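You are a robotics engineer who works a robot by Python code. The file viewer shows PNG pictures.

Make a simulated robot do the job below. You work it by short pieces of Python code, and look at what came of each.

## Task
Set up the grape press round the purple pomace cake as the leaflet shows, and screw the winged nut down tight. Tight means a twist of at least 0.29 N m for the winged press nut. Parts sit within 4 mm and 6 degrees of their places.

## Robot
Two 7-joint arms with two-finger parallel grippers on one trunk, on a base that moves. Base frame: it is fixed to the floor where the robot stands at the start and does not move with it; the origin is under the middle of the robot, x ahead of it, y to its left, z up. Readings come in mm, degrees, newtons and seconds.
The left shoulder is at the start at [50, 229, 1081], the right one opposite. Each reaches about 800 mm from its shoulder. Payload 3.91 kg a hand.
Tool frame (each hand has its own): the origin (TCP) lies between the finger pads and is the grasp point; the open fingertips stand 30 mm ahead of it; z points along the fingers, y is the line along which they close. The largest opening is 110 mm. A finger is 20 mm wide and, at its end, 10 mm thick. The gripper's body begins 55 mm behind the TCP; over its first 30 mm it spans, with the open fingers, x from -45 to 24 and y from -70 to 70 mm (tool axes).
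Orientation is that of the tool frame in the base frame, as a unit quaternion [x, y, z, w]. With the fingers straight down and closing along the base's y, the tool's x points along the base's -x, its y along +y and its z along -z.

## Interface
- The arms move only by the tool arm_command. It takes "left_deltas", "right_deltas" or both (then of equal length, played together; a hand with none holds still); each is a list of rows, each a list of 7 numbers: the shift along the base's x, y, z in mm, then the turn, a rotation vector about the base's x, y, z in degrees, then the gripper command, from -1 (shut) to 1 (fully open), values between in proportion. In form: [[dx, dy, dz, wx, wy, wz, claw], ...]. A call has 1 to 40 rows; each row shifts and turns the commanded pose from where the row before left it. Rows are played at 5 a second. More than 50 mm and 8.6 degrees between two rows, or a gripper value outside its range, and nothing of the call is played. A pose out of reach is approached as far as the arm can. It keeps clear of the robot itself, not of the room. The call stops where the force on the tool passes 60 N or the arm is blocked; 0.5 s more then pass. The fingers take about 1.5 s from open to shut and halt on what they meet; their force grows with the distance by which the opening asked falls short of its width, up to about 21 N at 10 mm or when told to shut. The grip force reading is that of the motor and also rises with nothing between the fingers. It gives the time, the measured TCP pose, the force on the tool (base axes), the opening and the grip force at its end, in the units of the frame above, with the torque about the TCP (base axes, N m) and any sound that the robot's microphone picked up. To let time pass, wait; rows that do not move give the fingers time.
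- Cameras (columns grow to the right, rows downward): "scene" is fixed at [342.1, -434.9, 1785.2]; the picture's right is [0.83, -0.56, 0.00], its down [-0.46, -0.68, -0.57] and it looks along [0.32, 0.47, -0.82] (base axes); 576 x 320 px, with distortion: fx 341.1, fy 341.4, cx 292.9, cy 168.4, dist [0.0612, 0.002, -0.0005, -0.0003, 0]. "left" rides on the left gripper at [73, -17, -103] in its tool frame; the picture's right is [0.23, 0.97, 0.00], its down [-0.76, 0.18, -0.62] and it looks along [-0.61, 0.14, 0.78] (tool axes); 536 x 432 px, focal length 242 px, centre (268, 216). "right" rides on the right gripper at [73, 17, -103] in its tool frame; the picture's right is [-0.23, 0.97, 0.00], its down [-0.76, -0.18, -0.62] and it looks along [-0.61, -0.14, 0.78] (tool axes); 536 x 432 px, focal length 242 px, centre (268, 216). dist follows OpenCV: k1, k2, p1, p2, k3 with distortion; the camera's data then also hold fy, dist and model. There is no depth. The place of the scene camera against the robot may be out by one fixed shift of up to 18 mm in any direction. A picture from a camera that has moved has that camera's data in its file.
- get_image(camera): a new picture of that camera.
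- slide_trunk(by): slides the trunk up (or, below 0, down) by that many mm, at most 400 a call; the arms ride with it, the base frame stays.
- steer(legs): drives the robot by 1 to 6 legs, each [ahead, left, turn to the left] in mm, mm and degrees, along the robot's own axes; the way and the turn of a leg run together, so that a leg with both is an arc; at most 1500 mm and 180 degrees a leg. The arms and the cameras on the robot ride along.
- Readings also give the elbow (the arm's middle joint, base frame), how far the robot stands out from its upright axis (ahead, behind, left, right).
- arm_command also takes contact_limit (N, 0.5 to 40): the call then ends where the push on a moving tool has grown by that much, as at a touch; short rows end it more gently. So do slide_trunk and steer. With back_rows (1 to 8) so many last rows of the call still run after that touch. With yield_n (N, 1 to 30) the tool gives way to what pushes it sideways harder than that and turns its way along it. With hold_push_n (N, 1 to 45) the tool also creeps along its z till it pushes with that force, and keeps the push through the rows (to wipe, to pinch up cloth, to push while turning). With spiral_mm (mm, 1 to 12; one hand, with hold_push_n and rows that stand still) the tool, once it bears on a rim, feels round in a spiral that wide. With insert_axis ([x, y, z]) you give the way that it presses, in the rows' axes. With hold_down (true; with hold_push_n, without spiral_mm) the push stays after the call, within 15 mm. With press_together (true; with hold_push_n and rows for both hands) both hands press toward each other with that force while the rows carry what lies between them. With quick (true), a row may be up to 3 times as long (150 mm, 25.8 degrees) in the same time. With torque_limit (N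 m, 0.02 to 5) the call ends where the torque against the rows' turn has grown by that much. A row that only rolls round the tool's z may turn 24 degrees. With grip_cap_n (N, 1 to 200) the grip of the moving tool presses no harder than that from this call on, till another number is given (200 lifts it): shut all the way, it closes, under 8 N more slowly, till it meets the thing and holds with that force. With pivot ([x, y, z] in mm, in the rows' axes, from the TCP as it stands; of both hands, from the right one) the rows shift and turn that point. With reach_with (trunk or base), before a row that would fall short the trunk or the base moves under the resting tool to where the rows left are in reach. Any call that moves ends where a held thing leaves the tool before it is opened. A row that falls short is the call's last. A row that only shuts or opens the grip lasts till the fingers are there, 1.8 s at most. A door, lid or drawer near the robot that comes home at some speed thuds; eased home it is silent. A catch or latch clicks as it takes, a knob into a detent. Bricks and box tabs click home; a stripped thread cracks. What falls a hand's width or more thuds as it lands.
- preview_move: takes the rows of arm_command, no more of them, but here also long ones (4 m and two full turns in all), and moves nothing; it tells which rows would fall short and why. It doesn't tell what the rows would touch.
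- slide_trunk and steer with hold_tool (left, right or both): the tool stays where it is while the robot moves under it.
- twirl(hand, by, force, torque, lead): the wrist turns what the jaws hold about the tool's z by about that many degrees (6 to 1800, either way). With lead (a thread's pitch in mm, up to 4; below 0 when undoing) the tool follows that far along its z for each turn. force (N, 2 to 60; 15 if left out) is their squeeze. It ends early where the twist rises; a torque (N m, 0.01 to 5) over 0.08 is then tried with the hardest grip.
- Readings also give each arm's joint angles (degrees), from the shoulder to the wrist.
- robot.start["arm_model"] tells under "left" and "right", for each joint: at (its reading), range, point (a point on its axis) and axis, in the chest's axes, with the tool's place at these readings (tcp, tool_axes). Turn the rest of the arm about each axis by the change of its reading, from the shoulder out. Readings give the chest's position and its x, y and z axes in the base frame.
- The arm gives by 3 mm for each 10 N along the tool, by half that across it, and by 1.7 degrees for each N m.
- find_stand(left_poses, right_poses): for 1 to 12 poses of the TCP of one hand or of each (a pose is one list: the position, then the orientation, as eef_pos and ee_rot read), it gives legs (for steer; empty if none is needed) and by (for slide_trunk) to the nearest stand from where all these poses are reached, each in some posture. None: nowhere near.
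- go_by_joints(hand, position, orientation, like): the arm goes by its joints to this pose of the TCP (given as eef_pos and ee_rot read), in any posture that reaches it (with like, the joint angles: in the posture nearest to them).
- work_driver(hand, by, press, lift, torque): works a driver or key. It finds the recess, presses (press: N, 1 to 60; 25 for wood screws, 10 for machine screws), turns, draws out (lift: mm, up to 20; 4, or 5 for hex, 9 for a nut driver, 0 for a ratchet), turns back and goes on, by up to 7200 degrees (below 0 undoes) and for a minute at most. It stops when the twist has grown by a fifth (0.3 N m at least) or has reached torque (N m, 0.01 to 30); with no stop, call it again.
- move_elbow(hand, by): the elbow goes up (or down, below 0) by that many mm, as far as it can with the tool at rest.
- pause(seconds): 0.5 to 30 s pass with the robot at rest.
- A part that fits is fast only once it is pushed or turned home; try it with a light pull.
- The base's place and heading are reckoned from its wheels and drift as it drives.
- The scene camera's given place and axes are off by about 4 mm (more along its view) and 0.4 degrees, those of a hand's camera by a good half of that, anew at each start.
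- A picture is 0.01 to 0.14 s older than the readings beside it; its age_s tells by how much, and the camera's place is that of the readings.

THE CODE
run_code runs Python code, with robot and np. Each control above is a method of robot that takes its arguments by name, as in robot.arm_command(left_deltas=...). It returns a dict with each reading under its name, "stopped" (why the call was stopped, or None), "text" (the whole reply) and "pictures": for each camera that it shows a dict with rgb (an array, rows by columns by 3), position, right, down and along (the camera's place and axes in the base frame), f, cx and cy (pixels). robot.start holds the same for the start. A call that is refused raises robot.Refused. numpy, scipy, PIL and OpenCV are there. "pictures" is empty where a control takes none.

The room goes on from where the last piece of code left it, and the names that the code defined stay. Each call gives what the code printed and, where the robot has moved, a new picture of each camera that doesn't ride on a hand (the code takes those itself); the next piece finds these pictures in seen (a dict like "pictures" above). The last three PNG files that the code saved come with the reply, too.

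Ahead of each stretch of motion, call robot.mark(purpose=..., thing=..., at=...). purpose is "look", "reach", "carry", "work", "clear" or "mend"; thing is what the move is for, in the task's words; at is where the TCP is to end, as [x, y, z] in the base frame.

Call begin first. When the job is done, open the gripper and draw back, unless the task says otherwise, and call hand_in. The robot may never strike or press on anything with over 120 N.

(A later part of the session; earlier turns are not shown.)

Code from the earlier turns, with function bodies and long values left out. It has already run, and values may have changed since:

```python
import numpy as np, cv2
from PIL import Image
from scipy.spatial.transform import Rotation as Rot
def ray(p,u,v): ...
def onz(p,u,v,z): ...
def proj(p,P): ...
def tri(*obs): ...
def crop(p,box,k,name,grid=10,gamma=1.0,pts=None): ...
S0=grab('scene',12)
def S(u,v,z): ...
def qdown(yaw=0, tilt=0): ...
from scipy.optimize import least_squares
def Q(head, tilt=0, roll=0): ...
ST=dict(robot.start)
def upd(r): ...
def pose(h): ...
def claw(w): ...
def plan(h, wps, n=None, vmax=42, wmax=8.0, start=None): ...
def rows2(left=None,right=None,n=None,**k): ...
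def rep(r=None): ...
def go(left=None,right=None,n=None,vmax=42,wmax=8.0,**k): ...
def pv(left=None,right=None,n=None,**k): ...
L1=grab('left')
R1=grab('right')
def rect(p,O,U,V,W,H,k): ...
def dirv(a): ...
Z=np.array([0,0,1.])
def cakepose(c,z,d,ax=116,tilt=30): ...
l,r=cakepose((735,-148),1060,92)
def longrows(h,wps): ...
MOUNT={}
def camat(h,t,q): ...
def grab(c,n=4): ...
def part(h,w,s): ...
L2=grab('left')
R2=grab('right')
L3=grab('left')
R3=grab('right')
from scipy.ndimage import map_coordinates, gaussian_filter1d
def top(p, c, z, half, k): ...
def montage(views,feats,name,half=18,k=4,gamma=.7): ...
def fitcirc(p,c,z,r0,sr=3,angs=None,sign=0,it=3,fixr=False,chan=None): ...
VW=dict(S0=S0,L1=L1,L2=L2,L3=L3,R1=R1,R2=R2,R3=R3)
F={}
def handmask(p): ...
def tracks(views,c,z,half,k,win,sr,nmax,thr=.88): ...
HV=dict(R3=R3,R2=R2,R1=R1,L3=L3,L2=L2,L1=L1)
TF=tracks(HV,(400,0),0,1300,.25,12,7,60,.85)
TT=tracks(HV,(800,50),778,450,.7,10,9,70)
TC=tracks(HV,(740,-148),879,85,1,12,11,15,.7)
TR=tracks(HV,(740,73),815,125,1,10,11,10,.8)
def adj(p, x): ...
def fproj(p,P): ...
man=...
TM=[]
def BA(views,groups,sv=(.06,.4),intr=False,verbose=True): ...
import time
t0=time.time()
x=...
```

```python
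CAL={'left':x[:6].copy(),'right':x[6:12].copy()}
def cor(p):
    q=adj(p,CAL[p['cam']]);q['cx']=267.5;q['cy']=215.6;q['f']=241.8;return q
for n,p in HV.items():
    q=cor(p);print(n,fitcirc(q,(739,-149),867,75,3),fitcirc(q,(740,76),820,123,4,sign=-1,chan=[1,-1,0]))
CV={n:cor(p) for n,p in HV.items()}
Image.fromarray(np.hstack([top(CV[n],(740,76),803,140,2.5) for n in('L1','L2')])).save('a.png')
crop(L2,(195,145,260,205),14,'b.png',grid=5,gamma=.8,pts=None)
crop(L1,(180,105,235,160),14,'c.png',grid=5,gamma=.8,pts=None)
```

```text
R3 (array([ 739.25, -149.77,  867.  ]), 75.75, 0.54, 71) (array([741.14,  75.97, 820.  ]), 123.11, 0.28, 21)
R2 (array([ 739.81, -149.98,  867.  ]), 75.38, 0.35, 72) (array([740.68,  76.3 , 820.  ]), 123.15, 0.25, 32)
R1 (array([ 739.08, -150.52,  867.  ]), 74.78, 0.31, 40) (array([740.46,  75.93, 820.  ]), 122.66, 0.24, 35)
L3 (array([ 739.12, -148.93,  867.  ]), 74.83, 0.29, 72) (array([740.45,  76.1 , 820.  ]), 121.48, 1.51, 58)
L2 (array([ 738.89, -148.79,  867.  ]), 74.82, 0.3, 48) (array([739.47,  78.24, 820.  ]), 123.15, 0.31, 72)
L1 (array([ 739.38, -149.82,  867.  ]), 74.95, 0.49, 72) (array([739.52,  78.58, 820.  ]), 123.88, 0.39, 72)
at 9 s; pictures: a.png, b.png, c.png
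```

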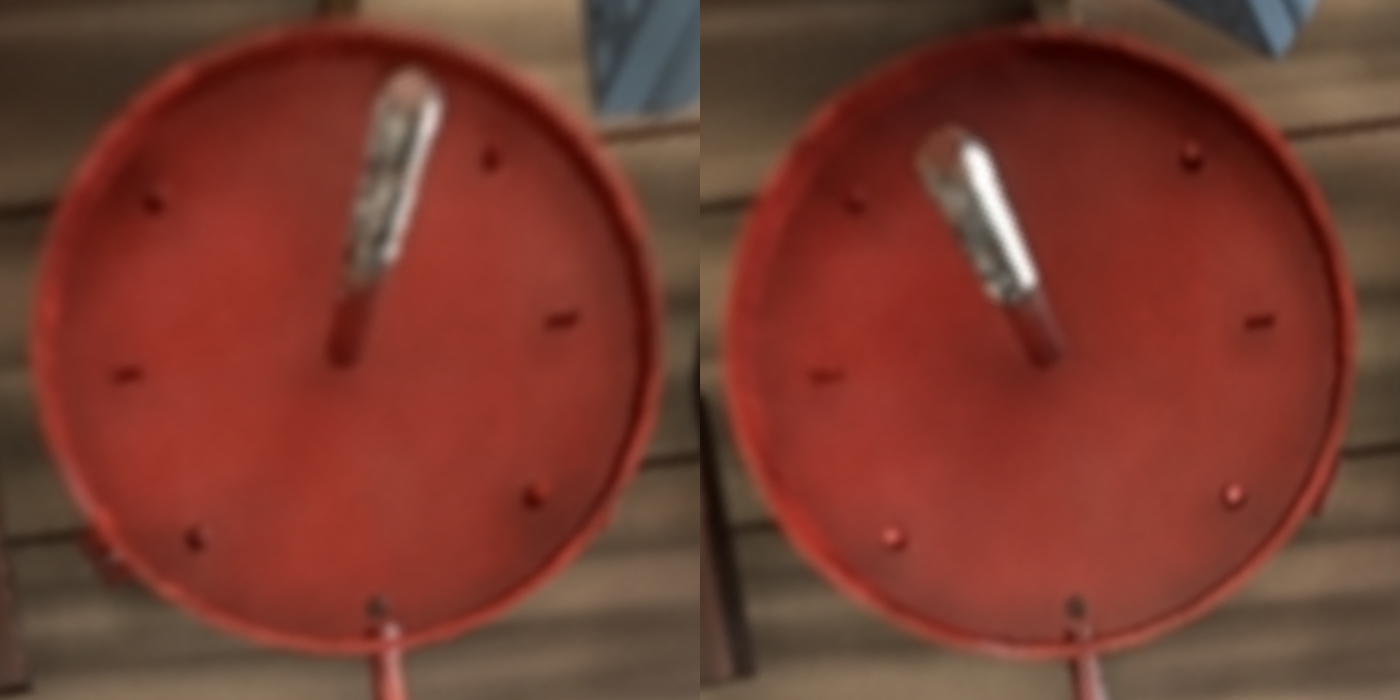

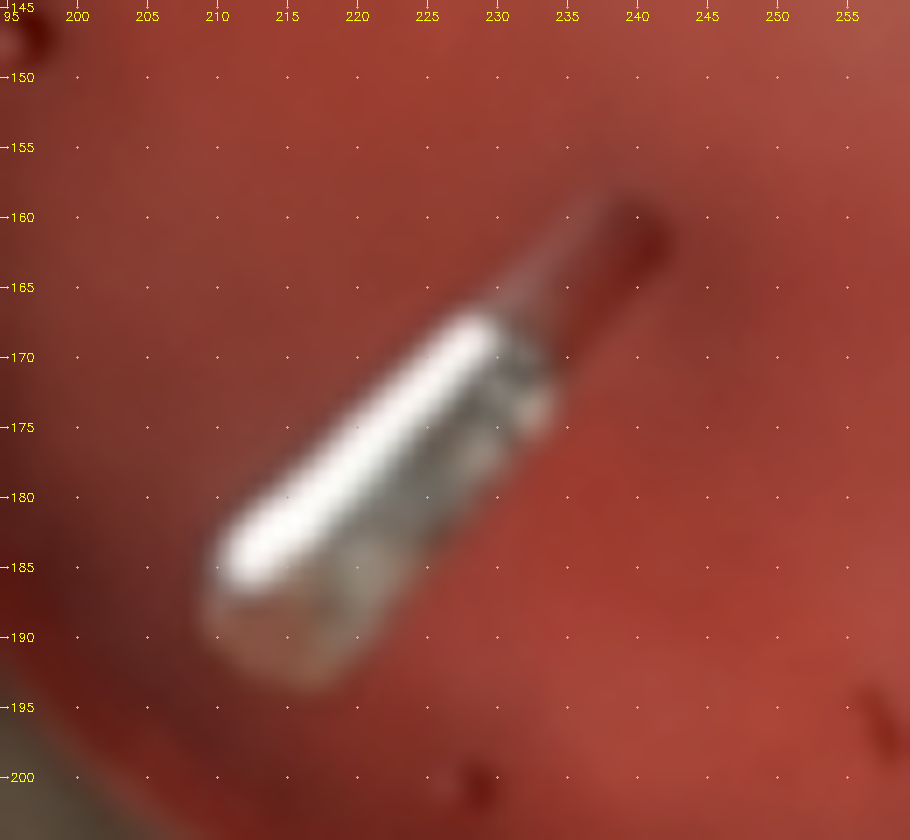

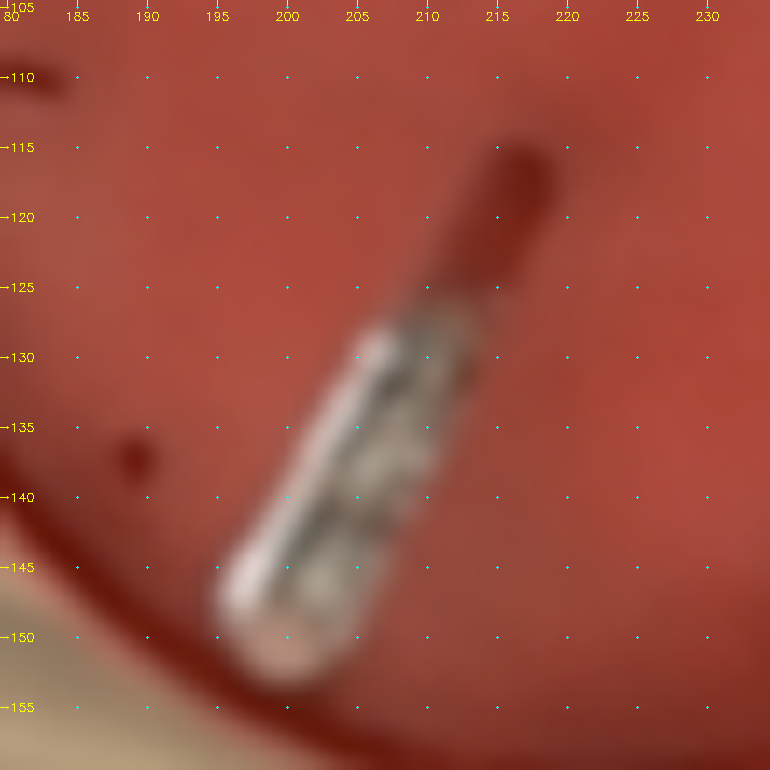

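```python
print(tri((CV['L2'],214.5,189),(CV['L1'],199.8,150.5)))
for z in(990,1000,1010): print(onz(CV['L2'],214.5,189,z).round(1),onz(CV['L1'],199.8,150.5,z).round(1))
def grab(c,n=4):
    rs=[robot.get_image(camera=c) for i in range(n)]
    q=dict(rs[-1]['pictures'][c]); q['rgb']=np.mean([a['pictures'][c]['rgb'].astype(float) for a in rs[1:]],0).round().astype(np.uint8)
    q['cam']=c
    if c=='scene': return q
    A=np.array([q['right'],q['down'],q['along']]);q['rot']=Rot.align_vectors(A,MOUNT[c][1])[0];q['tcp']=q['position']-q['rot'].apply(MOUNT[c][0])
    ST[c+'_eef_pos']=list(q['tcp'].round(2))
    o=cor(q);o['raw']=q;return o
CK=np.array([739.2,-149.3])
l2,r2=cakepose(CK,861,82)
go(left=[l2],right=[r2],vmax=30)
L4=grab('left');R4=grab('right')
print(L4['tcp'],l2[0],R4['tcp'],r2[0])
for p in(L4,R4): print(fitcirc(p,CK,867,75,4),fitcirc(p,CK,867,12,2))
Image.fromarray(np.vstack([L4['rgb'][:280],R4['rgb'][:280]])).resize((1072,1120),Image.BICUBIC).save('a.png')
Image.fromarray(np.hstack([top(p,CK,867,95,3) for p in(L4,R4)])).save('b.png')
```

```text
(array([ 740.1,   79.1, 1003.2]), [1.0, 1.0])
[744.3  81.3 990. ] [747.9  77.7 990. ]
[ 740.3   79.3 1000. ] [ 742.8   79.  1000. ]
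[ 736.4   77.4 1010. ] [ 737.6   80.3 1010. ]
stopped: None | t 11.9
left [703.1 -74.5 861.8] z [ 0.222 -0.45  -0.865] x [ 0.38  -0.777  0.502] F [-0.1, 1.2, 0.4] T [0.02, -0.01, 0.0] w 110.0 0.0 
   J [87.4, -3.4, -126.7, 94.9, -127.0, 30.9, 53.7] elb [664.0, 254.3, 1206.9]
right [ 774.1 -221.5  860.7] z [-0.221  0.446 -0.868] x [-0.379  0.78   0.497] F [-0.6, -0.2, 0.0] T [0.03, -0.01, -0.01] w 110.1 0.0 
   J [76.8, 59.9, -110.1, 86.7, -60.4, 57.9, -98.7] elb [599.3, -442.1, 1187.7]
base [328.6, 15.6, 6.8] chest [328.4, 19.5, 1230.4]
>> left joints allow a turn about the tool's z of: [280.0, -180.0]
>> right joints allow a turn about the tool's z of: [280.0, -70.0]
[704.55577868 -75.83966408 863.42377806] [703.25356596 -75.5988882  861.        ] [ 775.1764324  -222.15195154  861.63624371] [ 775.14643404 -223.0011118   861.        ]
(array([ 738.76, -151.06,  867.  ]), 75.25, 0.19, 37) (array([ 739.64, -149.15,  867.  ]), 11.49, 0.31, 49)
(array([ 738.99, -149.14,  867.  ]), 75.2, 0.12, 39) (array([ 738.73, -148.88,  867.  ]), 10.2, 0.02, 65)
at 12 s; pictures: scene, a.png, b.png
```

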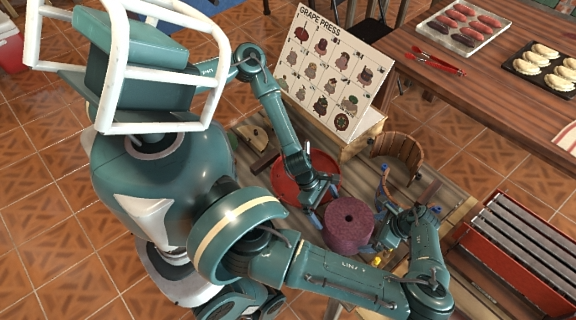

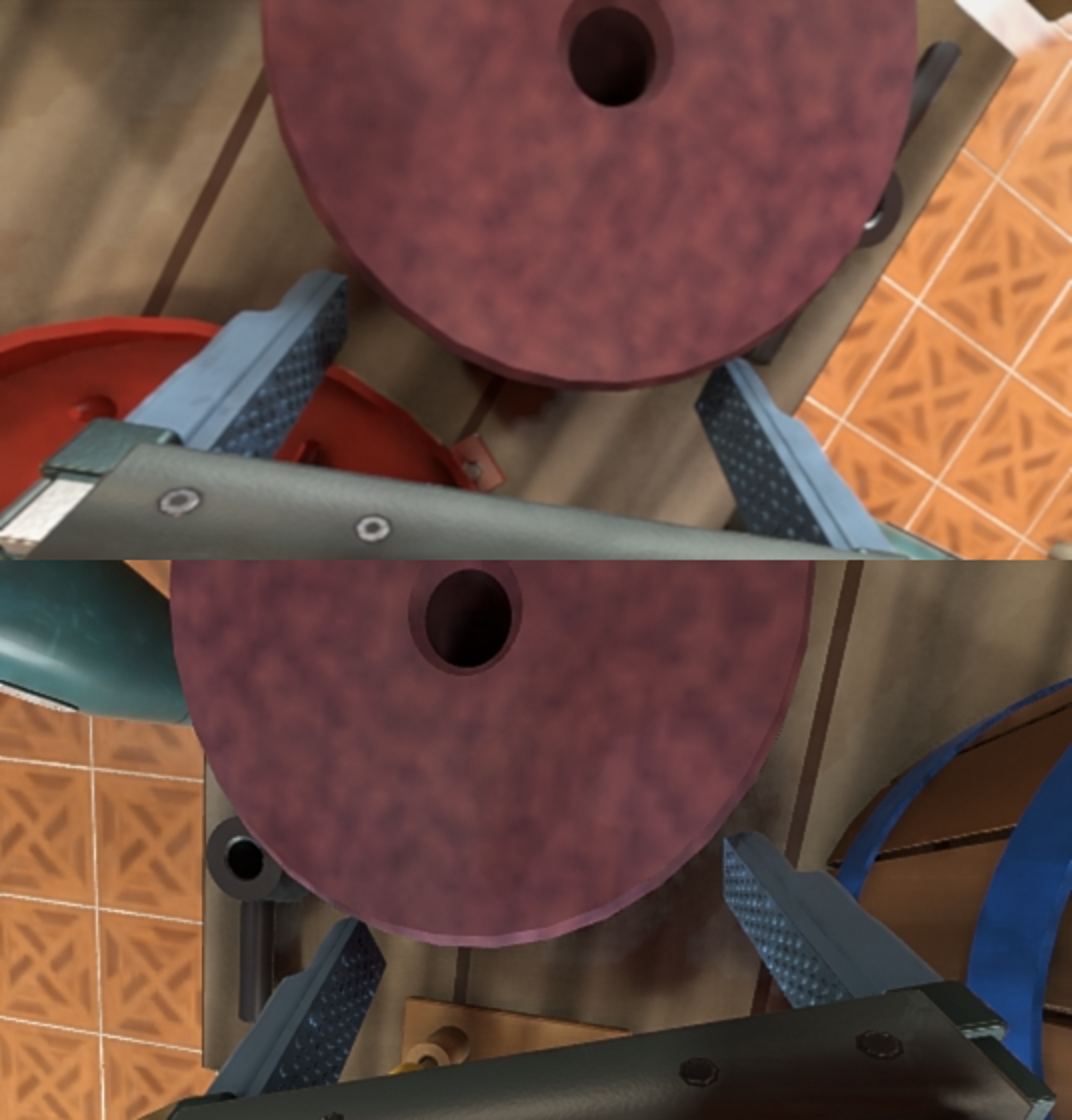

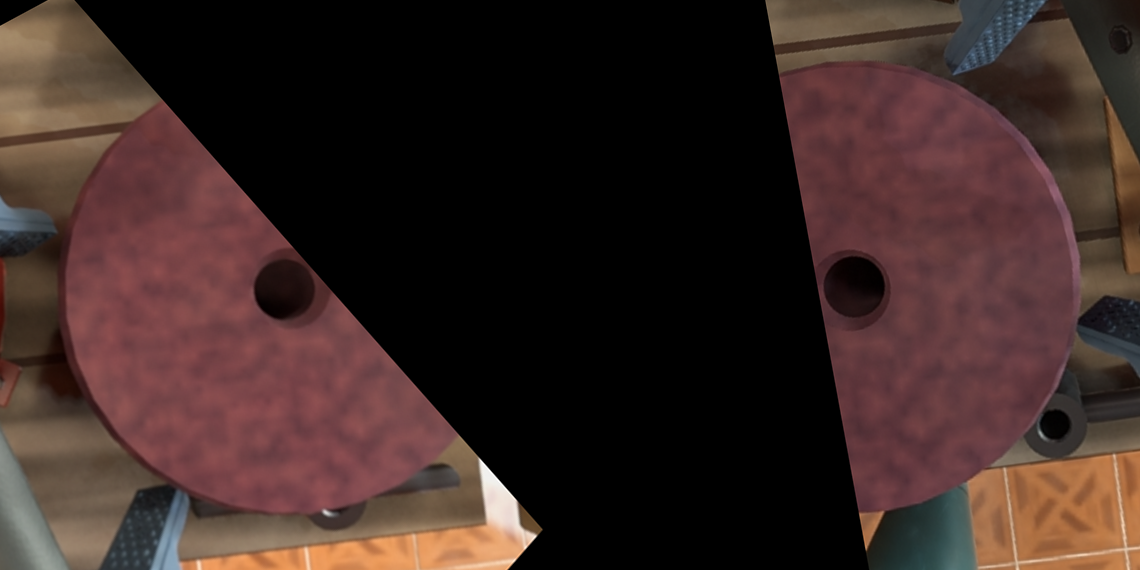

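```python
def grab(c,n=4):
    rs=[robot.get_image(camera=c) for i in range(n)]
    q=dict(rs[-1]['pictures'][c]); q['rgb']=np.mean([a['pictures'][c]['rgb'].astype(float) for a in rs[1:]],0).round().astype(np.uint8)
    q['cam']=c
    if c=='scene': return q
    A=np.array([q['right'],q['down'],q['along']]);R_=Rot.align_vectors(A,MOUNT[c][1])[0];t=q['position']-R_.apply(MOUNT[c][0])
    t0,R0_=pose(c)
    if np.linalg.norm(t-t0)<4: t=(t+t0)/2;R_=Rot.concatenate([R_,R0_]).mean()
    ST[c+'_eef_pos']=[float(v) for v in t.round(2)];ST[c+'_ee_rot']=list(R_.as_quat())
    q.update(camat(c,t,R_));q['tcp'],q['rot']=t,R_
    o=cor(q);o['raw']=q;return o
ST['left_eef_pos']=[703.9,-75.2,862.4];ST['right_eef_pos']=[774.8,-222.2,861.2]
a=dirv(116)
def mid(): return (pose('left')[0]+pose('right')[0])/2
rl=[list(map(float,-a*1.5+[-.15,0,-.3]))+[0,0,0,1]]*4+[[0,0,0,0,0,0,1]]*2
rr=[list(map(float,a*1.5))+[0,0,0,1]]*4+[[0,0,0,0,0,0,1]]*2
r=upd(robot.arm_command(left_deltas=rl,right_deltas=rr,hold_push_n=20,press_together=True,pivot=[float(v) for v in mid()-pose('right')[0]]));rep(r)
L5=grab('left');R5=grab('right')
print(mid(),np.linalg.norm(pose('left')[0]-pose('right')[0]))
for p in(L5,R5): print(fitcirc(p,CK,866,75,4))
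Image.fromarray(np.vstack([L5['rgb'][:280],R5['rgb'][:280]])).resize((1072,1120),Image.BICUBIC).save('a.png')
```

```text
stopped: None | t 13.3
left [704.1 -79.2 862.9] z [ 0.209 -0.442 -0.872] x [ 0.379 -0.786  0.489] F [-10.4, 20.2, 7.1] T [0.17, 0.34, -0.38] w 110.0 0.1 
   J [88.1, -5.3, -127.1, 92.9, -122.3, 30.3, 50.7] elb [658.6, 245.9, 1211.7]
right [ 772.1 -216.7  861.9] z [-0.206  0.431 -0.878] x [-0.384  0.79   0.478] F [7.5, -15.5, -0.9] T [-0.46, 0.04, 0.16] w 110.1 0.1 
   J [77.3, 60.0, -110.5, 88.6, -62.6, 56.9, -96.1] elb [598.4, -440.2, 1185.7]
base [328.6, 15.6, 6.8] chest [329.5, 19.0, 1231.4]
>> left joints allow a turn about the tool's z of: [270.0, -180.0]
>> right joints allow a turn about the tool's z of: [280.0, -80.0]
[ 738.495 -148.46   862.62 ] 152.43779747818448
(array([ 737.98, -149.57,  866.  ]), 75.5, 0.25, 40)
(array([ 738.47, -149.14,  866.  ]), 75.74, 0.11, 41)
at 13 s; pictures: scene, a.png
```

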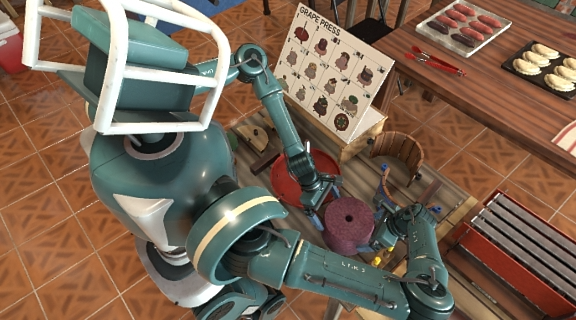

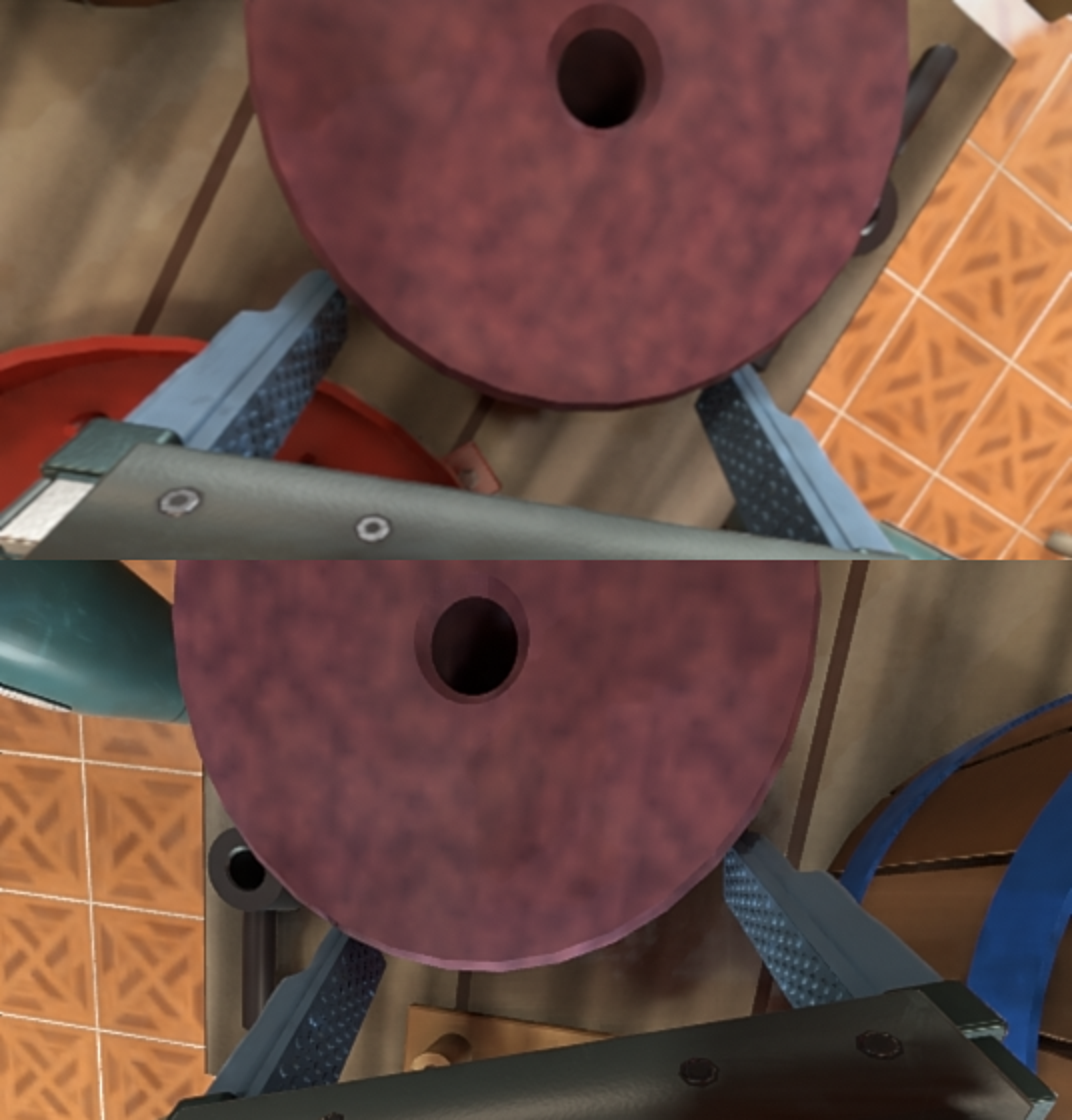

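```python
def carry2(targets,vmax=20,F=24,n=None,**k):
    m=mid();rows=plan('right',[(t,None,None) for t in targets],n,vmax=vmax,start=(m,Rot.identity()))
    r=upd(robot.arm_command(left_deltas=rows,right_deltas=rows,hold_push_n=F,press_together=True,pivot=[float(v) for v in m-pose('right')[0]],**k));rep(r)
    print('mid',mid().round(1),'gap',np.linalg.norm(pose('left')[0]-pose('right')[0]).round(1));return r
robot.mark(purpose='carry',thing='purple pomace cake',at=[774,10,897])
carry2([mid()+[0,0,35]],vmax=10)
L6=grab('left');R6=grab('right')
for p in(L6,R6): print(fitcirc(p,CK,mid()[2]+3.4,75,4))
Image.fromarray(np.vstack([L6['rgb'][:280],R6['rgb'][:280]])).resize((1072,1120),Image.BICUBIC).save('a.png')
```

```text
stopped: None | t 15.0
left [706.4 -82.  888.8] z [ 0.203 -0.421 -0.884] x [ 0.382 -0.797  0.468] F [-12.4, 20.3, -10.7] T [0.65, 0.29, -0.33] w 110.0 0.1 
   J [92.2, -5.2, -125.1, 95.4, -116.4, 32.5, 48.0] elb [663.5, 244.7, 1233.6]
right [ 772.9 -216.6  893.4] z [-0.202  0.421 -0.884] x [-0.389  0.794  0.467] F [11.4, -21.4, -8.5] T [-0.65, -0.29, 0.11] w 110.2 0.4 
   J [81.1, 62.7, -109.5, 93.1, -64.5, 59.8, -92.1] elb [592.5, -450.4, 1196.7]
base [328.6, 15.6, 6.8] chest [330.2, 18.1, 1230.3]
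>> left joints allow a turn about the tool's z of: [270.0, -180.0]
>> right joints allow a turn about the tool's z of: [270.0, -80.0]
mid [ 739.6 -149.3  891.1] gap 150.2
(array([ 738.4 , -148.7 ,  894.44]), 75.04, 0.59, 38)
(array([ 739.93, -149.76,  894.44]), 75.21, 0.35, 41)
at 15 s; pictures: scene, a.png
```

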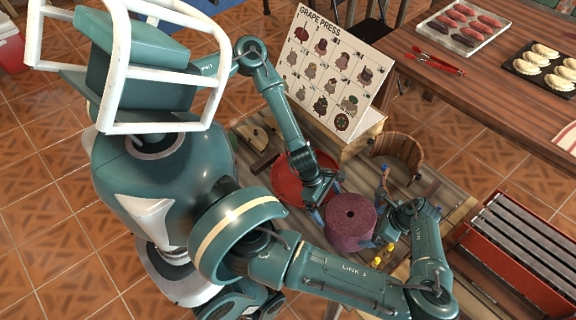

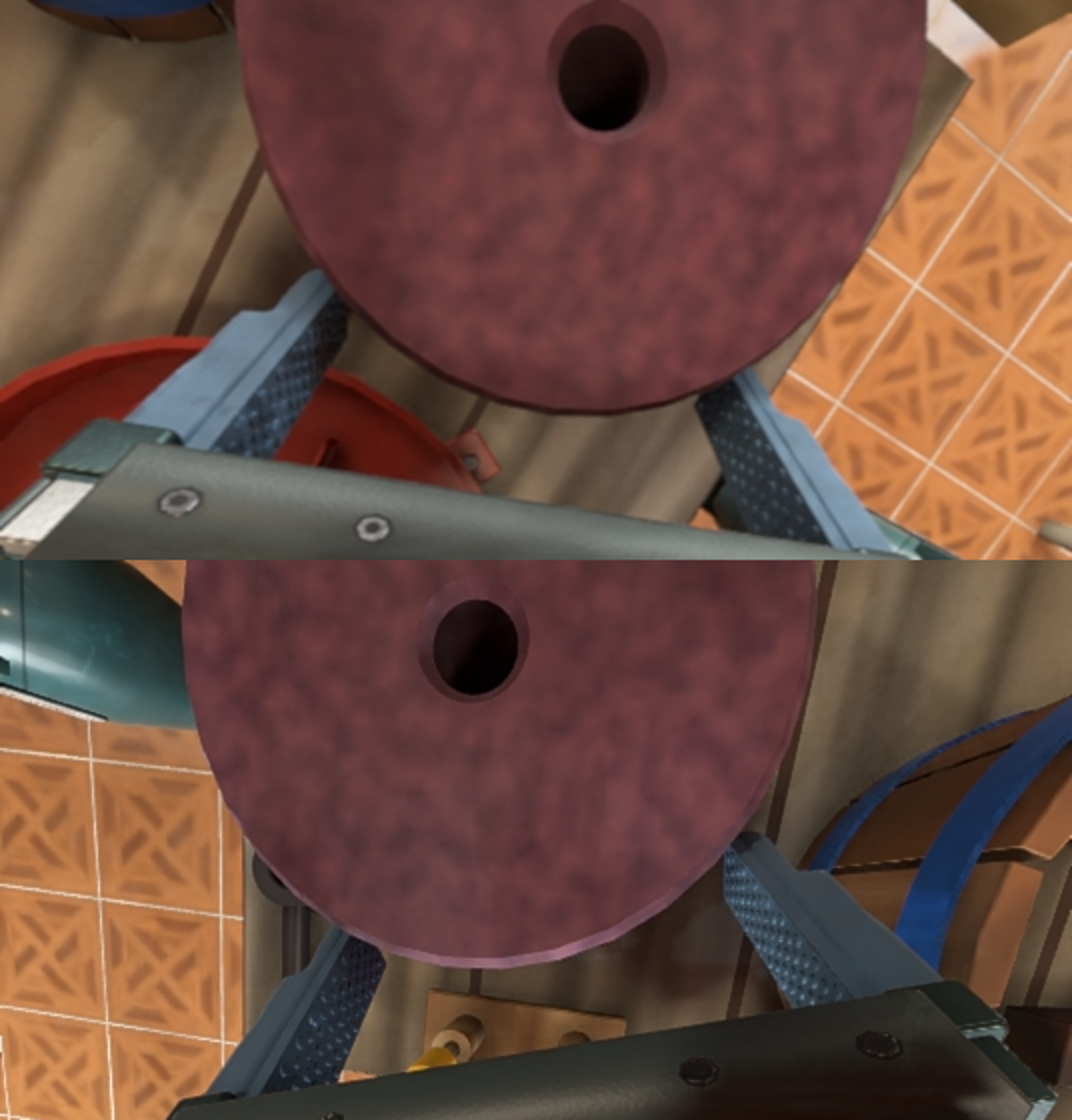

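```python
def hp(a):
    g=cv2.cvtColor(a,cv2.COLOR_RGB2GRAY).astype('f4');return cv2.GaussianBlur(g,(0,0),1.2)/(cv2.GaussianBlur(g,(0,0),12)+3)
C0=np.array([738.3,-149.3,867.])
def cakefit(Ln,Rn,guess):
    obs=[]
    for p0,p1 in((L5,Ln),(R5,Rn)):
        k=2;a0=top(p0,C0,C0[2],95,k);a1=top(p1,guess,guess[2],95,k);A=hp(a0);B=hp(a1);w=16;sr=14;P=[];UV=[]
        for y in range(60,330,16):
            for x_ in range(60,330,16):
                d=np.array([95-y/k,95-x_/k,0]);rr=np.linalg.norm(d)
                if rr<26 or rr>60: continue
                if a0[y-w-8:y+w+9,x_-w-8:x_+w+9].sum(2).min()==0 or a1[y-w-8:y+w+9,x_-w-8:x_+w+9].sum(2).min()==0: continue
                s=cv2.matchTemplate(B[y-w-sr:y+w+sr+1,x_-w-sr:x_+w+sr+1],A[y-w:y+w+1,x_-w:x_+w+1],cv2.TM_CCOEFF_NORMED);j,i=np.unravel_index(s.argmax(),s.shape)
                if s.max()<.7 or min(i,j)<1 or max(i,j)>2*sr-1: continue
                dx=i-sr+(s[j,i-1]-s[j,i+1])/2/(s[j,i-1]+s[j,i+1]-2*s[j,i]);dy=j-sr+(s[j-1,i]-s[j+1,i])/2/(s[j-1,i]+s[j+1,i]-2*s[j,i])
                P.append(d);UV.append(fproj(p1,(guess+d-[dy/k,dx/k,0])[None])[0])
        obs.append((p1,np.array(P),np.array(UV)))
    out=None
    for nm,ob in(('L',obs[:1]),('R',obs[1:]),('both',obs)):
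        f=lambda x:np.concatenate([(fproj(p,Rot.from_rotvec(x[:3],degrees=True).apply(P)+guess+x[3:])-UV).ravel() for p,P,UV in ob])
        s=least_squares(f,np.zeros(6),loss='cauchy',f_scale=.3);R_=Rot.from_rotvec(s.x[:3],degrees=True);c=guess+s.x[3:]
        print(nm,len(s.fun)//2,'rot',s.x[:3].round(2),'top',c.round(1),'bottom',(c+R_.apply([0,0,-100])).round(1),'res',np.median(abs(s.fun)).round(2))
    return c,R_
cakefit(L6,R6,mid()+[0,0,4]);print(pose('left')[0],pose('right')[0],L5['tcp'],R5['tcp'])
```

```text
L 66 rot [-2.28 -1.47 -0.09] top [ 739.  -149.4  894.4] bottom [ 741.6 -153.4  794.5] res 0.16
R 76 rot [-2.44 -1.38  0.09] top [ 739.2 -148.5  895.6] bottom [ 741.6 -152.7  795.7] res 0.12
both 142 rot [-1.95 -1.65 -0.  ] top [ 739.3 -148.6  896. ] bottom [ 742.2 -152.   796.1] res 0.28
[706.81 -81.64 888.53] [ 773.24 -217.06  893.56] [705.21670936 -79.88561854 863.117686  ] [ 771.77476928 -217.0292804   862.12099965]
at 15 s; pictures: none, as the robot has not moved
```

```python
def carry2(targets,vmax=20,F=24,n=None,dz=0,rot=None,**k):
    m=mid();rows=plan('right',[(t,None,None) for t in targets],n,vmax=vmax,start=(m,Rot.identity()))
    A=np.array(rows);j=min(len(A),6)
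    if rot is not None: A[:j,3:6]+=np.array(rot)/j
    B=A.copy();A[:j,2]+=dz/2/j;B[:j,2]-=dz/2/j
    r=upd(robot.arm_command(left_deltas=A.tolist(),right_deltas=B.tolist(),hold_push_n=F,press_together=True,pivot=[float(v) for v in m-pose('right')[0]],**k));rep(r)
    print('mid',mid().round(1),'gap',np.linalg.norm(pose('left')[0]-pose('right')[0]).round(1));return r
SP=np.array([740.3,78.5])
carry2([[740,-140,1040],[740.5,-50,1120],[741,78,1122]],vmax=26,F=26,dz=4.9)
L7=grab('left');R7=grab('right');S7=grab('scene')
c7,q7=cakefit(L7,R7,mid()+[0,0,4])
Image.fromarray(np.vstack([L7['rgb'][:280],R7['rgb'][:280]])).resize((1072,1120),Image.BICUBIC).save('a.png')
crop(S7,(240,50,380,220),6,'b.png',grid=0)
```

```text
stopped: None | t 19.1
left [ 715.8  131.  1129.2] z [ 0.222 -0.45  -0.865] x [ 0.38  -0.777  0.502] F [0.1, -0.6, -0.7] T [0.02, 0.01, 0.04] w 110.0 0.0 
   J [113.3, 46.0, -103.8, 122.5, -76.7, 54.1, 4.0] elb [536.8, 484.9, 1318.5]
right [ 766.3   27.8 1126.3] z [-0.217  0.45  -0.866] x [-0.38   0.778  0.5  ] F [0.6, -0.2, 0.1] T [-0.02, 0.04, 0.0] w 110.1 0.0 
   J [99.4, 34.8, -91.9, 98.0, -59.7, 71.8, -49.2] elb [682.0, -332.6, 1274.6]
base [328.6, 15.6, 6.8] chest [328.2, 17.6, 1231.8]
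>> left joints allow a turn about the tool's z of: [170.0, -200.0]
>> right joints allow a turn about the tool's z of: [260.0, -130.0]
>> heard: thud
mid [ 741.    79.4 1127.8] gap 114.9
Traceback (most recent call last):
  File "code20", line 12, in <module>
    c7,q7=cakefit(L7,R7,mid()+[0,0,4])
          ~~~~~~~^^^^^^^^^^^^^^^^^^^^^
  File "code19", line 22, in cakefit
    s=least_squares(f,np.zeros(6),loss='cauchy',f_scale=.3);R_=Rot.from_rotvec(s.x[:3],degrees=True);c=guess+s.x[3:]
  File "code19", line 21, in <lambda>
    f=lambda x:np.concatenate([(fproj(p,Rot.from_rotvec(x[:3],degrees=True).apply(P)+guess+x[3:])-UV).ravel() for p,P,UV in ob])
                                        ~~~~~~~~~~~~~~~~~~~~~~~~~~~~~~~~~~~~~~~~~^^^
ValueError: Expected input of shape (3,) or (P, 3), got (0,).
at 19 s; pictures: scene
```

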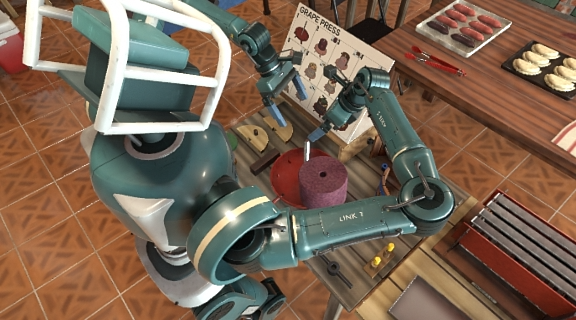

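```python
Image.fromarray(np.vstack([L7['rgb'][:280],R7['rgb'][:280]])).resize((1072,1120),Image.BICUBIC).save('a.png')
crop(S7,(240,100,440,300),6,'b.png',grid=20)
print(ST['text'])
```

```text
clock: 19.1
left_eef_pos: [715.8, 131.0, 1129.2]
left_ee_rot: [0.819, -0.511, 0.221, 0.137]
left_contact_force: [0.1, -0.6, -0.7]
left_wrist_torque: [0.02, 0.01, 0.04]
left_grip_width: 110.0
left_grip_force: 0.0
left_joint angles: [113.3, 46.0, -103.8, 122.5, -76.7, 54.1, 4.0]
left_elbow: [536.8, 484.9, 1318.5]
right_eef_pos: [766.3, 27.8, 1126.3]
right_ee_rot: [0.512, 0.819, 0.138, -0.219]
right_contact_force: [0.6, -0.2, 0.1]
right_wrist_torque: [-0.02, 0.04, 0.0]
right_grip_width: 110.1
right_grip_force: 0.0
right_joint angles: [99.4, 34.8, -91.9, 98.0, -59.7, 71.8, -49.2]
right_elbow: [682.0, -332.6, 1274.6]
left joints allow a turn about the tool's z of: [170.0, -200.0]
right joints allow a turn about the tool's z of: [260.0, -130.0]
trunk travel left (down, up): [-451.0, 52.0]
robot x, y, heading: [328.6, 15.6, 6.8]
stands out: [517.0, 295.0, 503.0, 450.0]
chest position: [328.2, 17.6, 1231.8]
chest axes: [[0.9933, 0.1158, -0.0001], [-0.1158, 0.9933, -0.0002], [0.0, 0.0002, 1.0]]
heard: thud
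at 19 s; pictures: a.png, b.png
```

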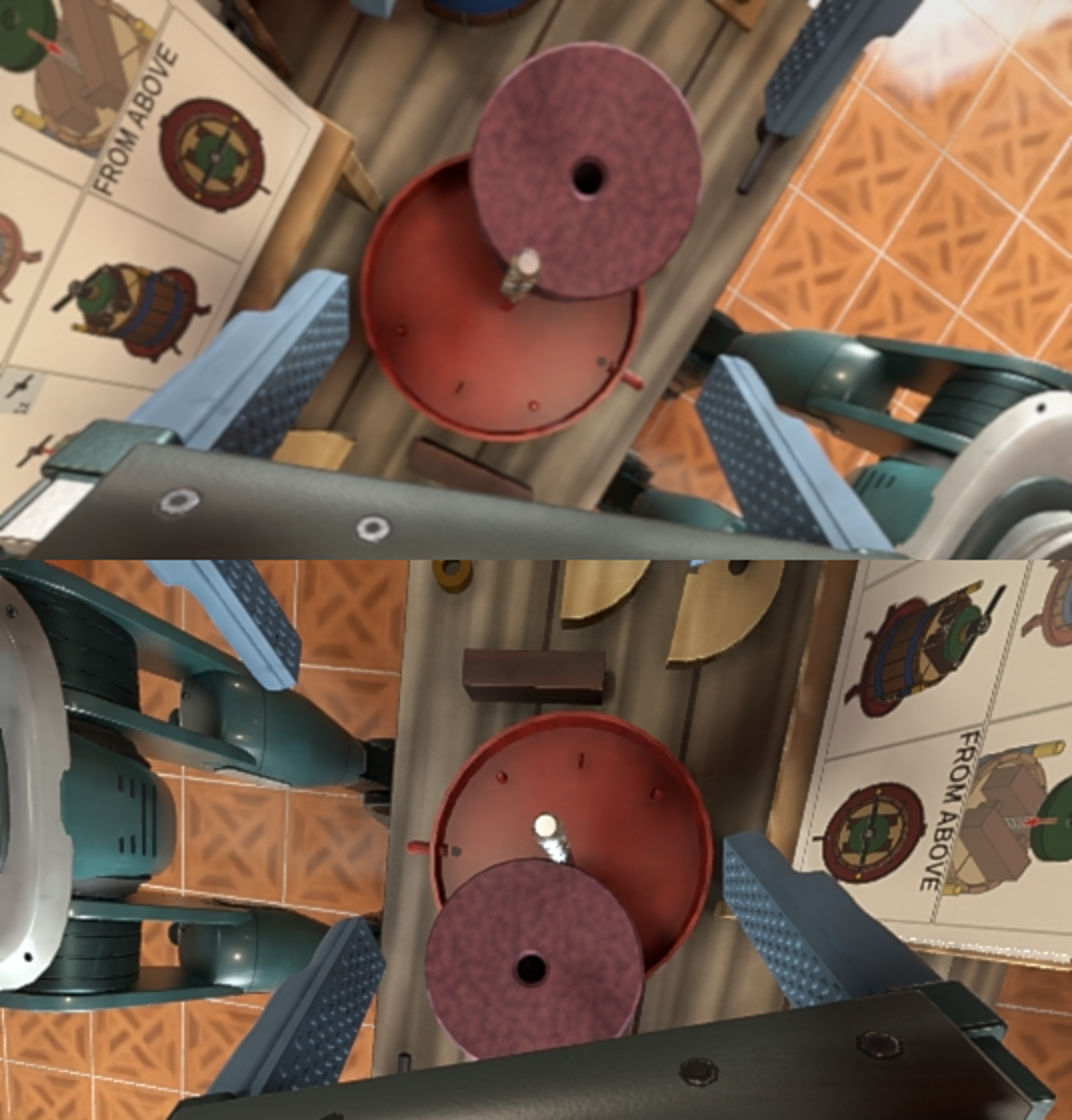

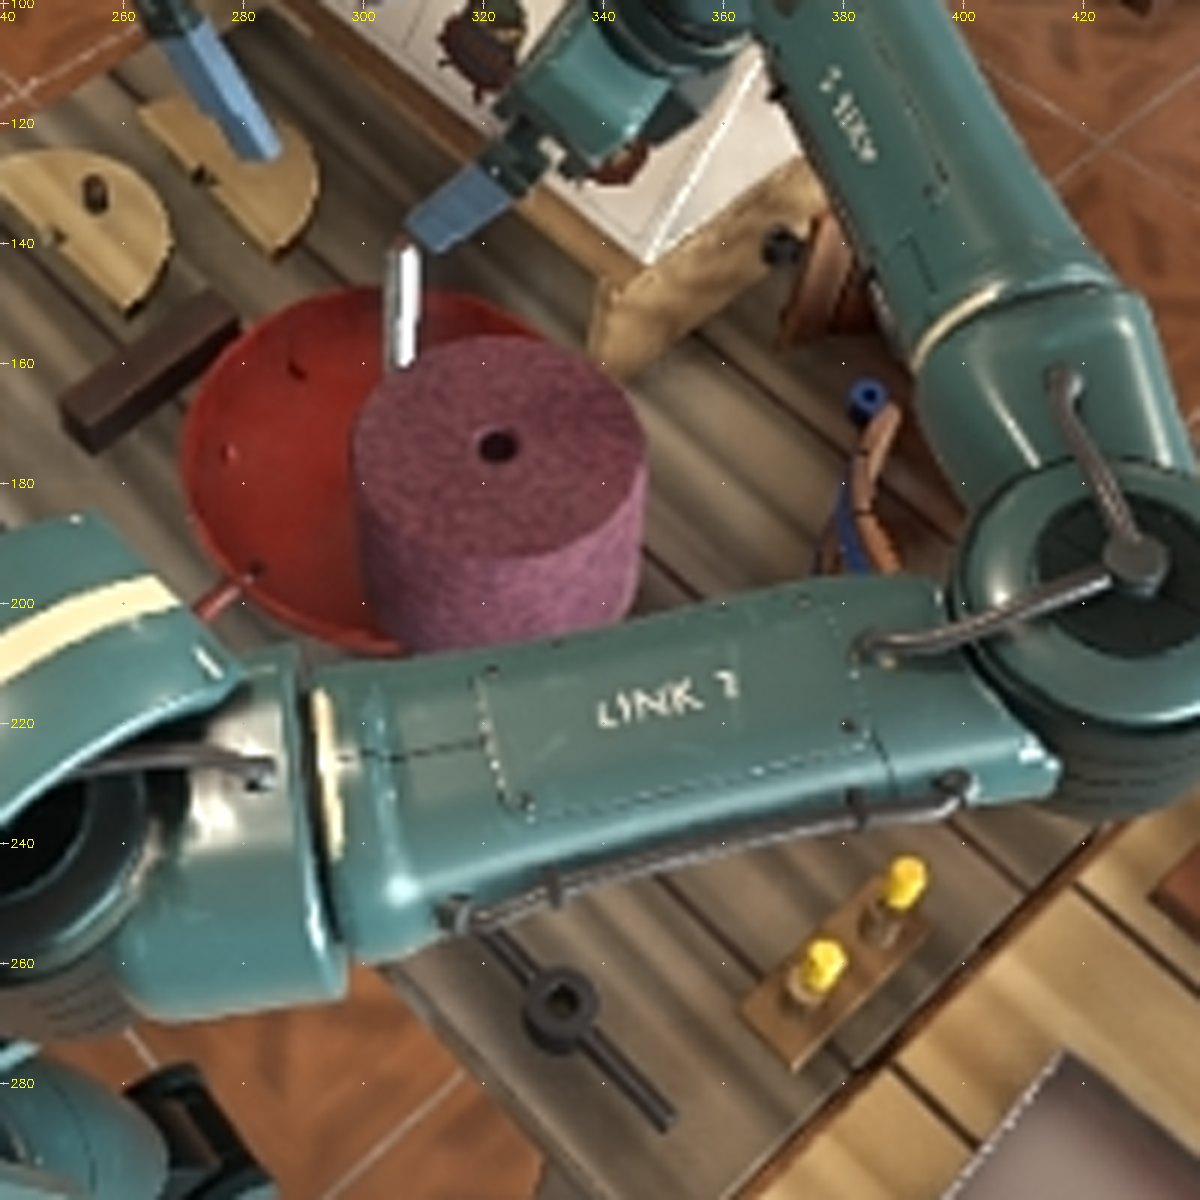

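```python
c_,_=tri((L7,294,87.5),(R7,265.5,204.5));print(c_,_)
for p in(L7,R7): print('spindle',fitcirc(p,SP,1003,5,2.5))
print(tri((L7,263.3,131),(R7,272.7,132)))
def edge3(p,c,R_,r0,sr,angs,sign=0,chan=(1,1,1)):
    img=p['rgb'].astype(float);rs=np.arange(r0-sr,r0+sr,.1);angs=np.radians(angs)
    P=np.stack([np.outer(np.cos(angs),rs),np.outer(np.sin(angs),rs),np.zeros((len(angs),len(rs)))],-1).reshape(-1,3)
    uv=proj(p,R_.apply(P)+c).reshape(len(angs),len(rs),2)
    m=handmask(p);ok=np.array([all(0<=u<m.shape[1] and 0<=v<m.shape[0] and m[int(v),int(u)] for u,v in row[[0,-1]]) for row in uv])
    I=np.stack([map_coordinates(img[...,j],[uv[...,1],uv[...,0]],order=3,mode='nearest') for j in range(3)],-1);G=np.gradient(I,axis=1)
    g=np.linalg.norm(G,axis=2) if sign==0 else sign*(G@np.array(chan,float));j=g.argmax(1);ok&=(j>0)&(j<len(rs)-1)
    return uv[np.arange(len(angs)),j][ok]
def fit3(views,c,rv,r0,srs=(8,4,3,3),**k):
    x=np.r_[c,rv]
    for sr in srs:
        R_=Rot.from_rotvec([x[3],x[4],0],degrees=True)
        E=[np.array([np.r_[ray(p,u,v)] for u,v in edge3(p,x[:3],R_,r0,sr,np.arange(0,360,3),**k)]) for p in views];E=np.vstack(E)
        def f(x):
            n=Rot.from_rotvec([x[3],x[4],0],degrees=True).apply(Z);t=((x[:3]-E[:,:3])@n)/(E[:,3:]@n)
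            return np.linalg.norm(E[:,:3]+E[:,3:]*t[:,None]-x[:3],axis=1)-r0
        s=least_squares(f,x,loss='cauchy',f_scale=.4);x=s.x
    print('c',x[:3].round(1),'rv',x[3:].round(2),'res',np.median(abs(s.fun)).round(2),len(E));return x[:3],Rot.from_rotvec([x[3],x[4],0],degrees=True)
for V_ in([L7],[R7],[L7,R7]): ck,qk=fit3(V_,c_,[-8,0],75,sign=-1,chan=(.3,-1,.7))
print('axis',qk.apply(Z),'bottom',ck+qk.apply([0,0,-98]))
ring=lambda c,q,r,z=0:np.array([c+q.apply([r*np.cos(t),r*np.sin(t),z]) for t in np.radians(np.arange(0,360,6))])
crop(L7,(170,0,370,230),5,'a.png',grid=0,pts=np.vstack([ring(ck,qk,75),ring(ck,qk,75,-98)]))
crop(R7,(190,60,370,260),5,'b.png',grid=0,pts=np.vstack([ring(ck,qk,75),ring(ck,qk,75,-98)]))
```

```text
[745.4  -4.7 921.1] [0.2, 0.2]
spindle (array([ 740.86,   79.5 , 1003.  ]), 5.16, 0.09, 72)
spindle (array([ 741.43,   78.97, 1003.  ]), 5.2, 0.09, 72)
(array([ 741.5,   79.6, 1002. ]), [0.1, 0.1])
c [744.4  -2.3 925.4] rv [-4.85 -1.59] res 0.46 118
c [746.8  -6.1 927.1] rv [0.12 2.18] res 0.36 82
c [745.2  -4.  922.9] rv [-5.    0.42] res 0.7 200
axis [0.00723879 0.08720299 0.99616426] bottom [744.49653768 -12.59116407 825.23166656]
at 19 s; pictures: a.png, b.png
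```

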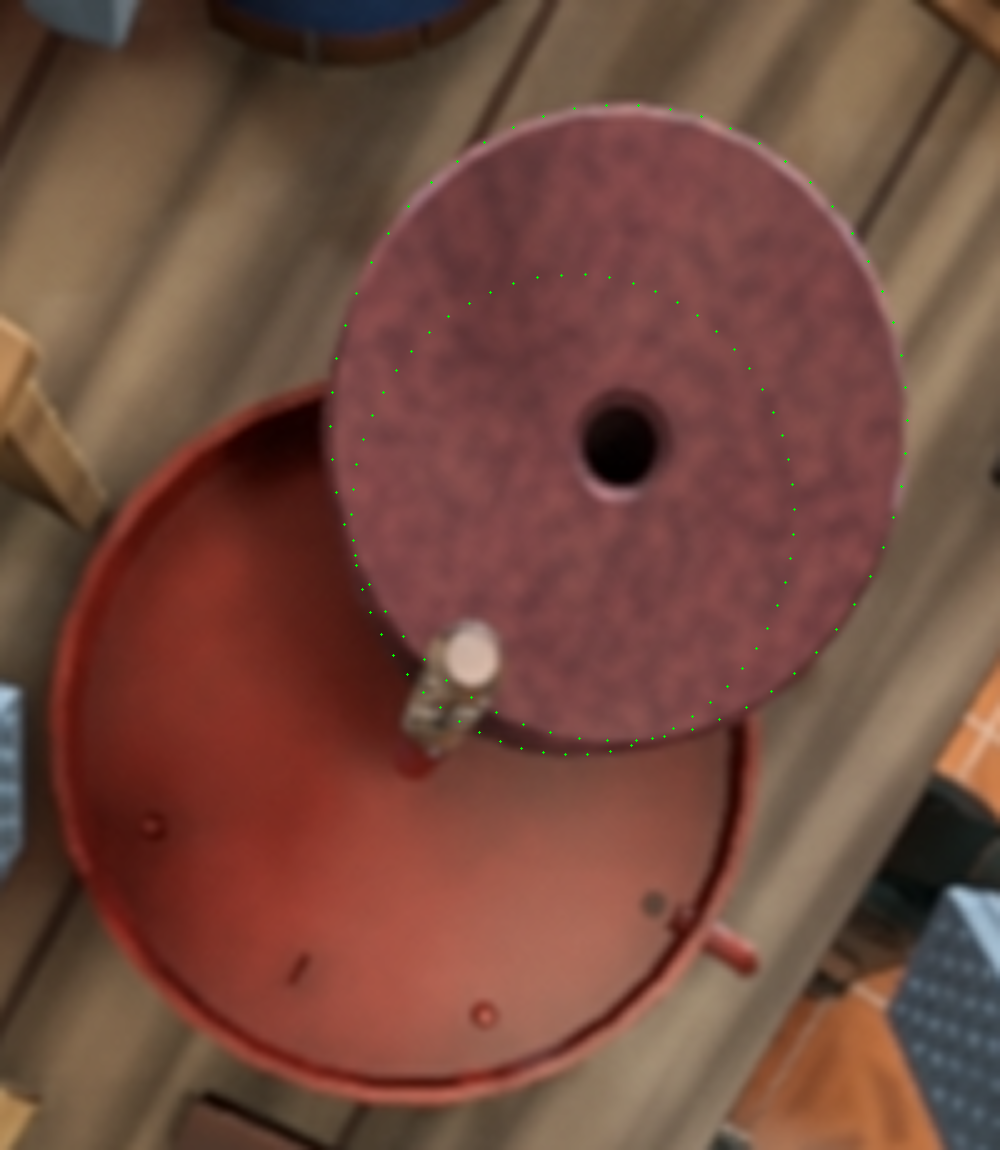

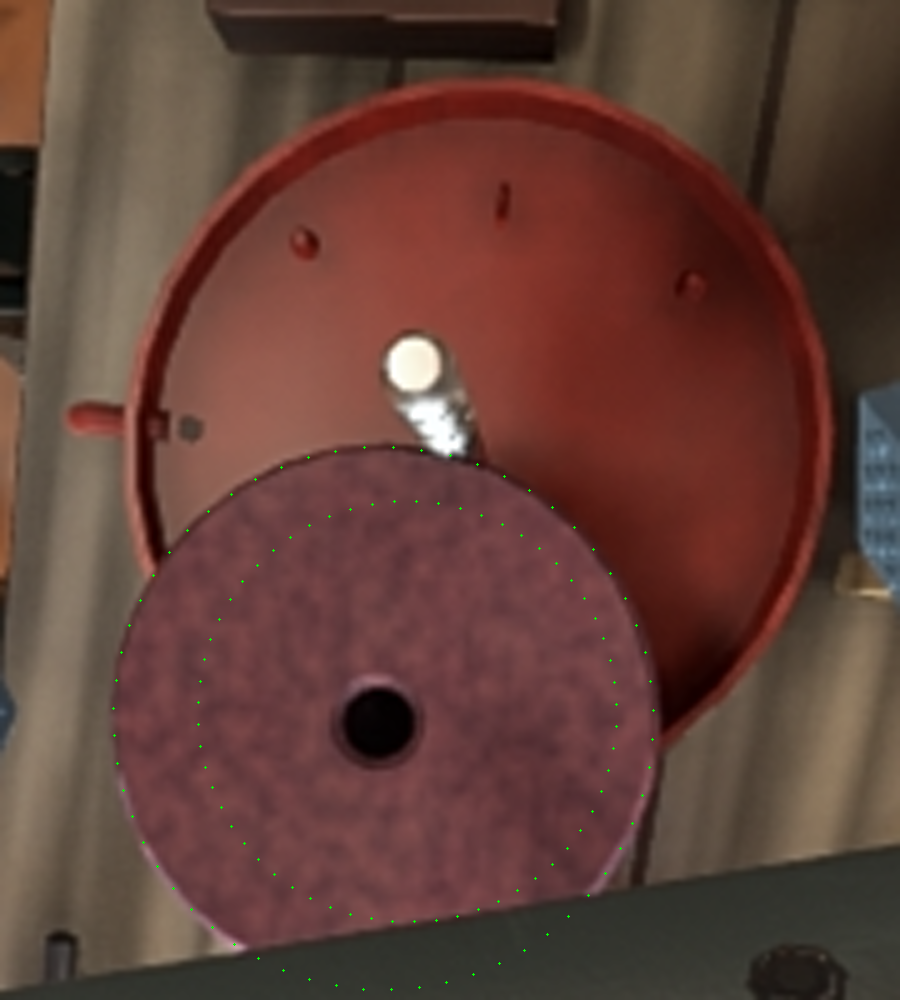

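```python
def plane(p,c,q,half,k):
    return rect(p,c+q.apply([half,half,0]),q.apply([0,-1,0]),q.apply([-1,0,0]),2*half,2*half,k)
a0=[top(p,C0,C0[2],95,2) for p in(L5,R5)]
ms=[cv2.erode((a.sum(2)>0).astype('u1'),np.ones((31,31),'u1')).astype('f4') for a in a0]
REF=(hp(a0[0])*ms[0]+hp(a0[1])*ms[1]+1e-3)/(ms[0]+ms[1]+1e-3)
def cakefit(views,c,q,its=3,sr=14):
    for it in range(its):
        obs=[]
        for p1 in views:
            k=2;a1=plane(p1,c,q,95,k);B=hp(a1);w=16;P=[];UV=[]
            for y in range(60,330,14):
                for x_ in range(60,330,14):
                    d=np.array([95-y/k,95-x_/k,0]);rr=np.linalg.norm(d)
                    if rr<26 or rr>60 or a1[y-w-6:y+w+7,x_-w-6:x_+w+7].sum(2).min()==0: continue
                    s=cv2.matchTemplate(B[y-w-sr:y+w+sr+1,x_-w-sr:x_+w+sr+1],REF[y-w:y+w+1,x_-w:x_+w+1],cv2.TM_CCOEFF_NORMED);j,i=np.unravel_index(s.argmax(),s.shape)
                    if s.max()<.7 or min(i,j)<1 or max(i,j)>2*sr-1: continue
                    dx=i-sr+(s[j,i-1]-s[j,i+1])/2/(s[j,i-1]+s[j,i+1]-2*s[j,i]);dy=j-sr+(s[j-1,i]-s[j+1,i])/2/(s[j-1,i]+s[j+1,i]-2*s[j,i])
                    P.append(d);UV.append(fproj(p1,(c+q.apply(d-[dy/k,dx/k,0]))[None])[0])
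            if len(P): obs.append((p1,np.array(P),np.array(UV)))
        if not obs: print('no match');return c,q
        f=lambda x:np.concatenate([(fproj(p,(Rot.from_rotvec(x[:3],degrees=True)*q).apply(P)+c+x[3:])-UV).ravel() for p,P,UV in obs])
        s=least_squares(f,np.zeros(6),loss='cauchy',f_scale=.3);q=Rot.from_rotvec(s.x[:3],degrees=True)*q;c=c+s.x[3:]
    print(len(s.fun)//2,'rot',q.as_rotvec(degrees=True).round(2),'axis',q.apply(Z).round(3),'top',c.round(1),'bottom',(c+q.apply([0,0,-100])).round(1),'res',np.median(abs(s.fun)).round(2))
    return c,q
yy,xx=np.mgrid[:380,:380];rm=np.hypot(yy-190,xx-190);mk=(rm>45)&(rm<120)
sc=[(np.corrcoef(hp(plane(L7,ck+[0,0,1],qk*Rot.from_euler('z',t,degrees=True),95,2))[mk],REF[mk])[0,1],t) for t in range(-180,180,2)]
print(sorted(sc)[-3:]);q0=qk*Rot.from_euler('z',max(sc)[1],degrees=True)
for V_ in([L7],[R7],[L7,R7]): ck2,qk2=cakefit(V_,ck+[0,0,1],q0)
print('pelvis',[onz(R7,87,135,z).round() for z in(900,950,1000)])
```

```text
[(np.float64(0.5330546786003564), 8), (np.float64(0.7097166624274457), 4), (np.float64(0.7575386744986374), 6)]
172 rot [-6.71  0.1   5.43] axis [-0.004  0.117  0.993] top [745.6  -4.7 920.4] bottom [746.  -16.4 821.1] res 0.07
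166 rot [-6.52 -0.85  5.51] axis [-0.02   0.113  0.993] top [745.8  -4.6 922.4] bottom [747.8 -15.9 823.1] res 0.07
338 rot [-6.55  0.15  5.44] axis [-0.003  0.114  0.993] top [745.6  -4.7 920.6] bottom [745.9 -16.1 821.2] res 0.09
pelvis [array([450.,  23., 900.]), array([496.,  26., 950.]), array([ 542.,   29., 1000.])]
at 19 s; pictures: none, as the robot has not moved
```

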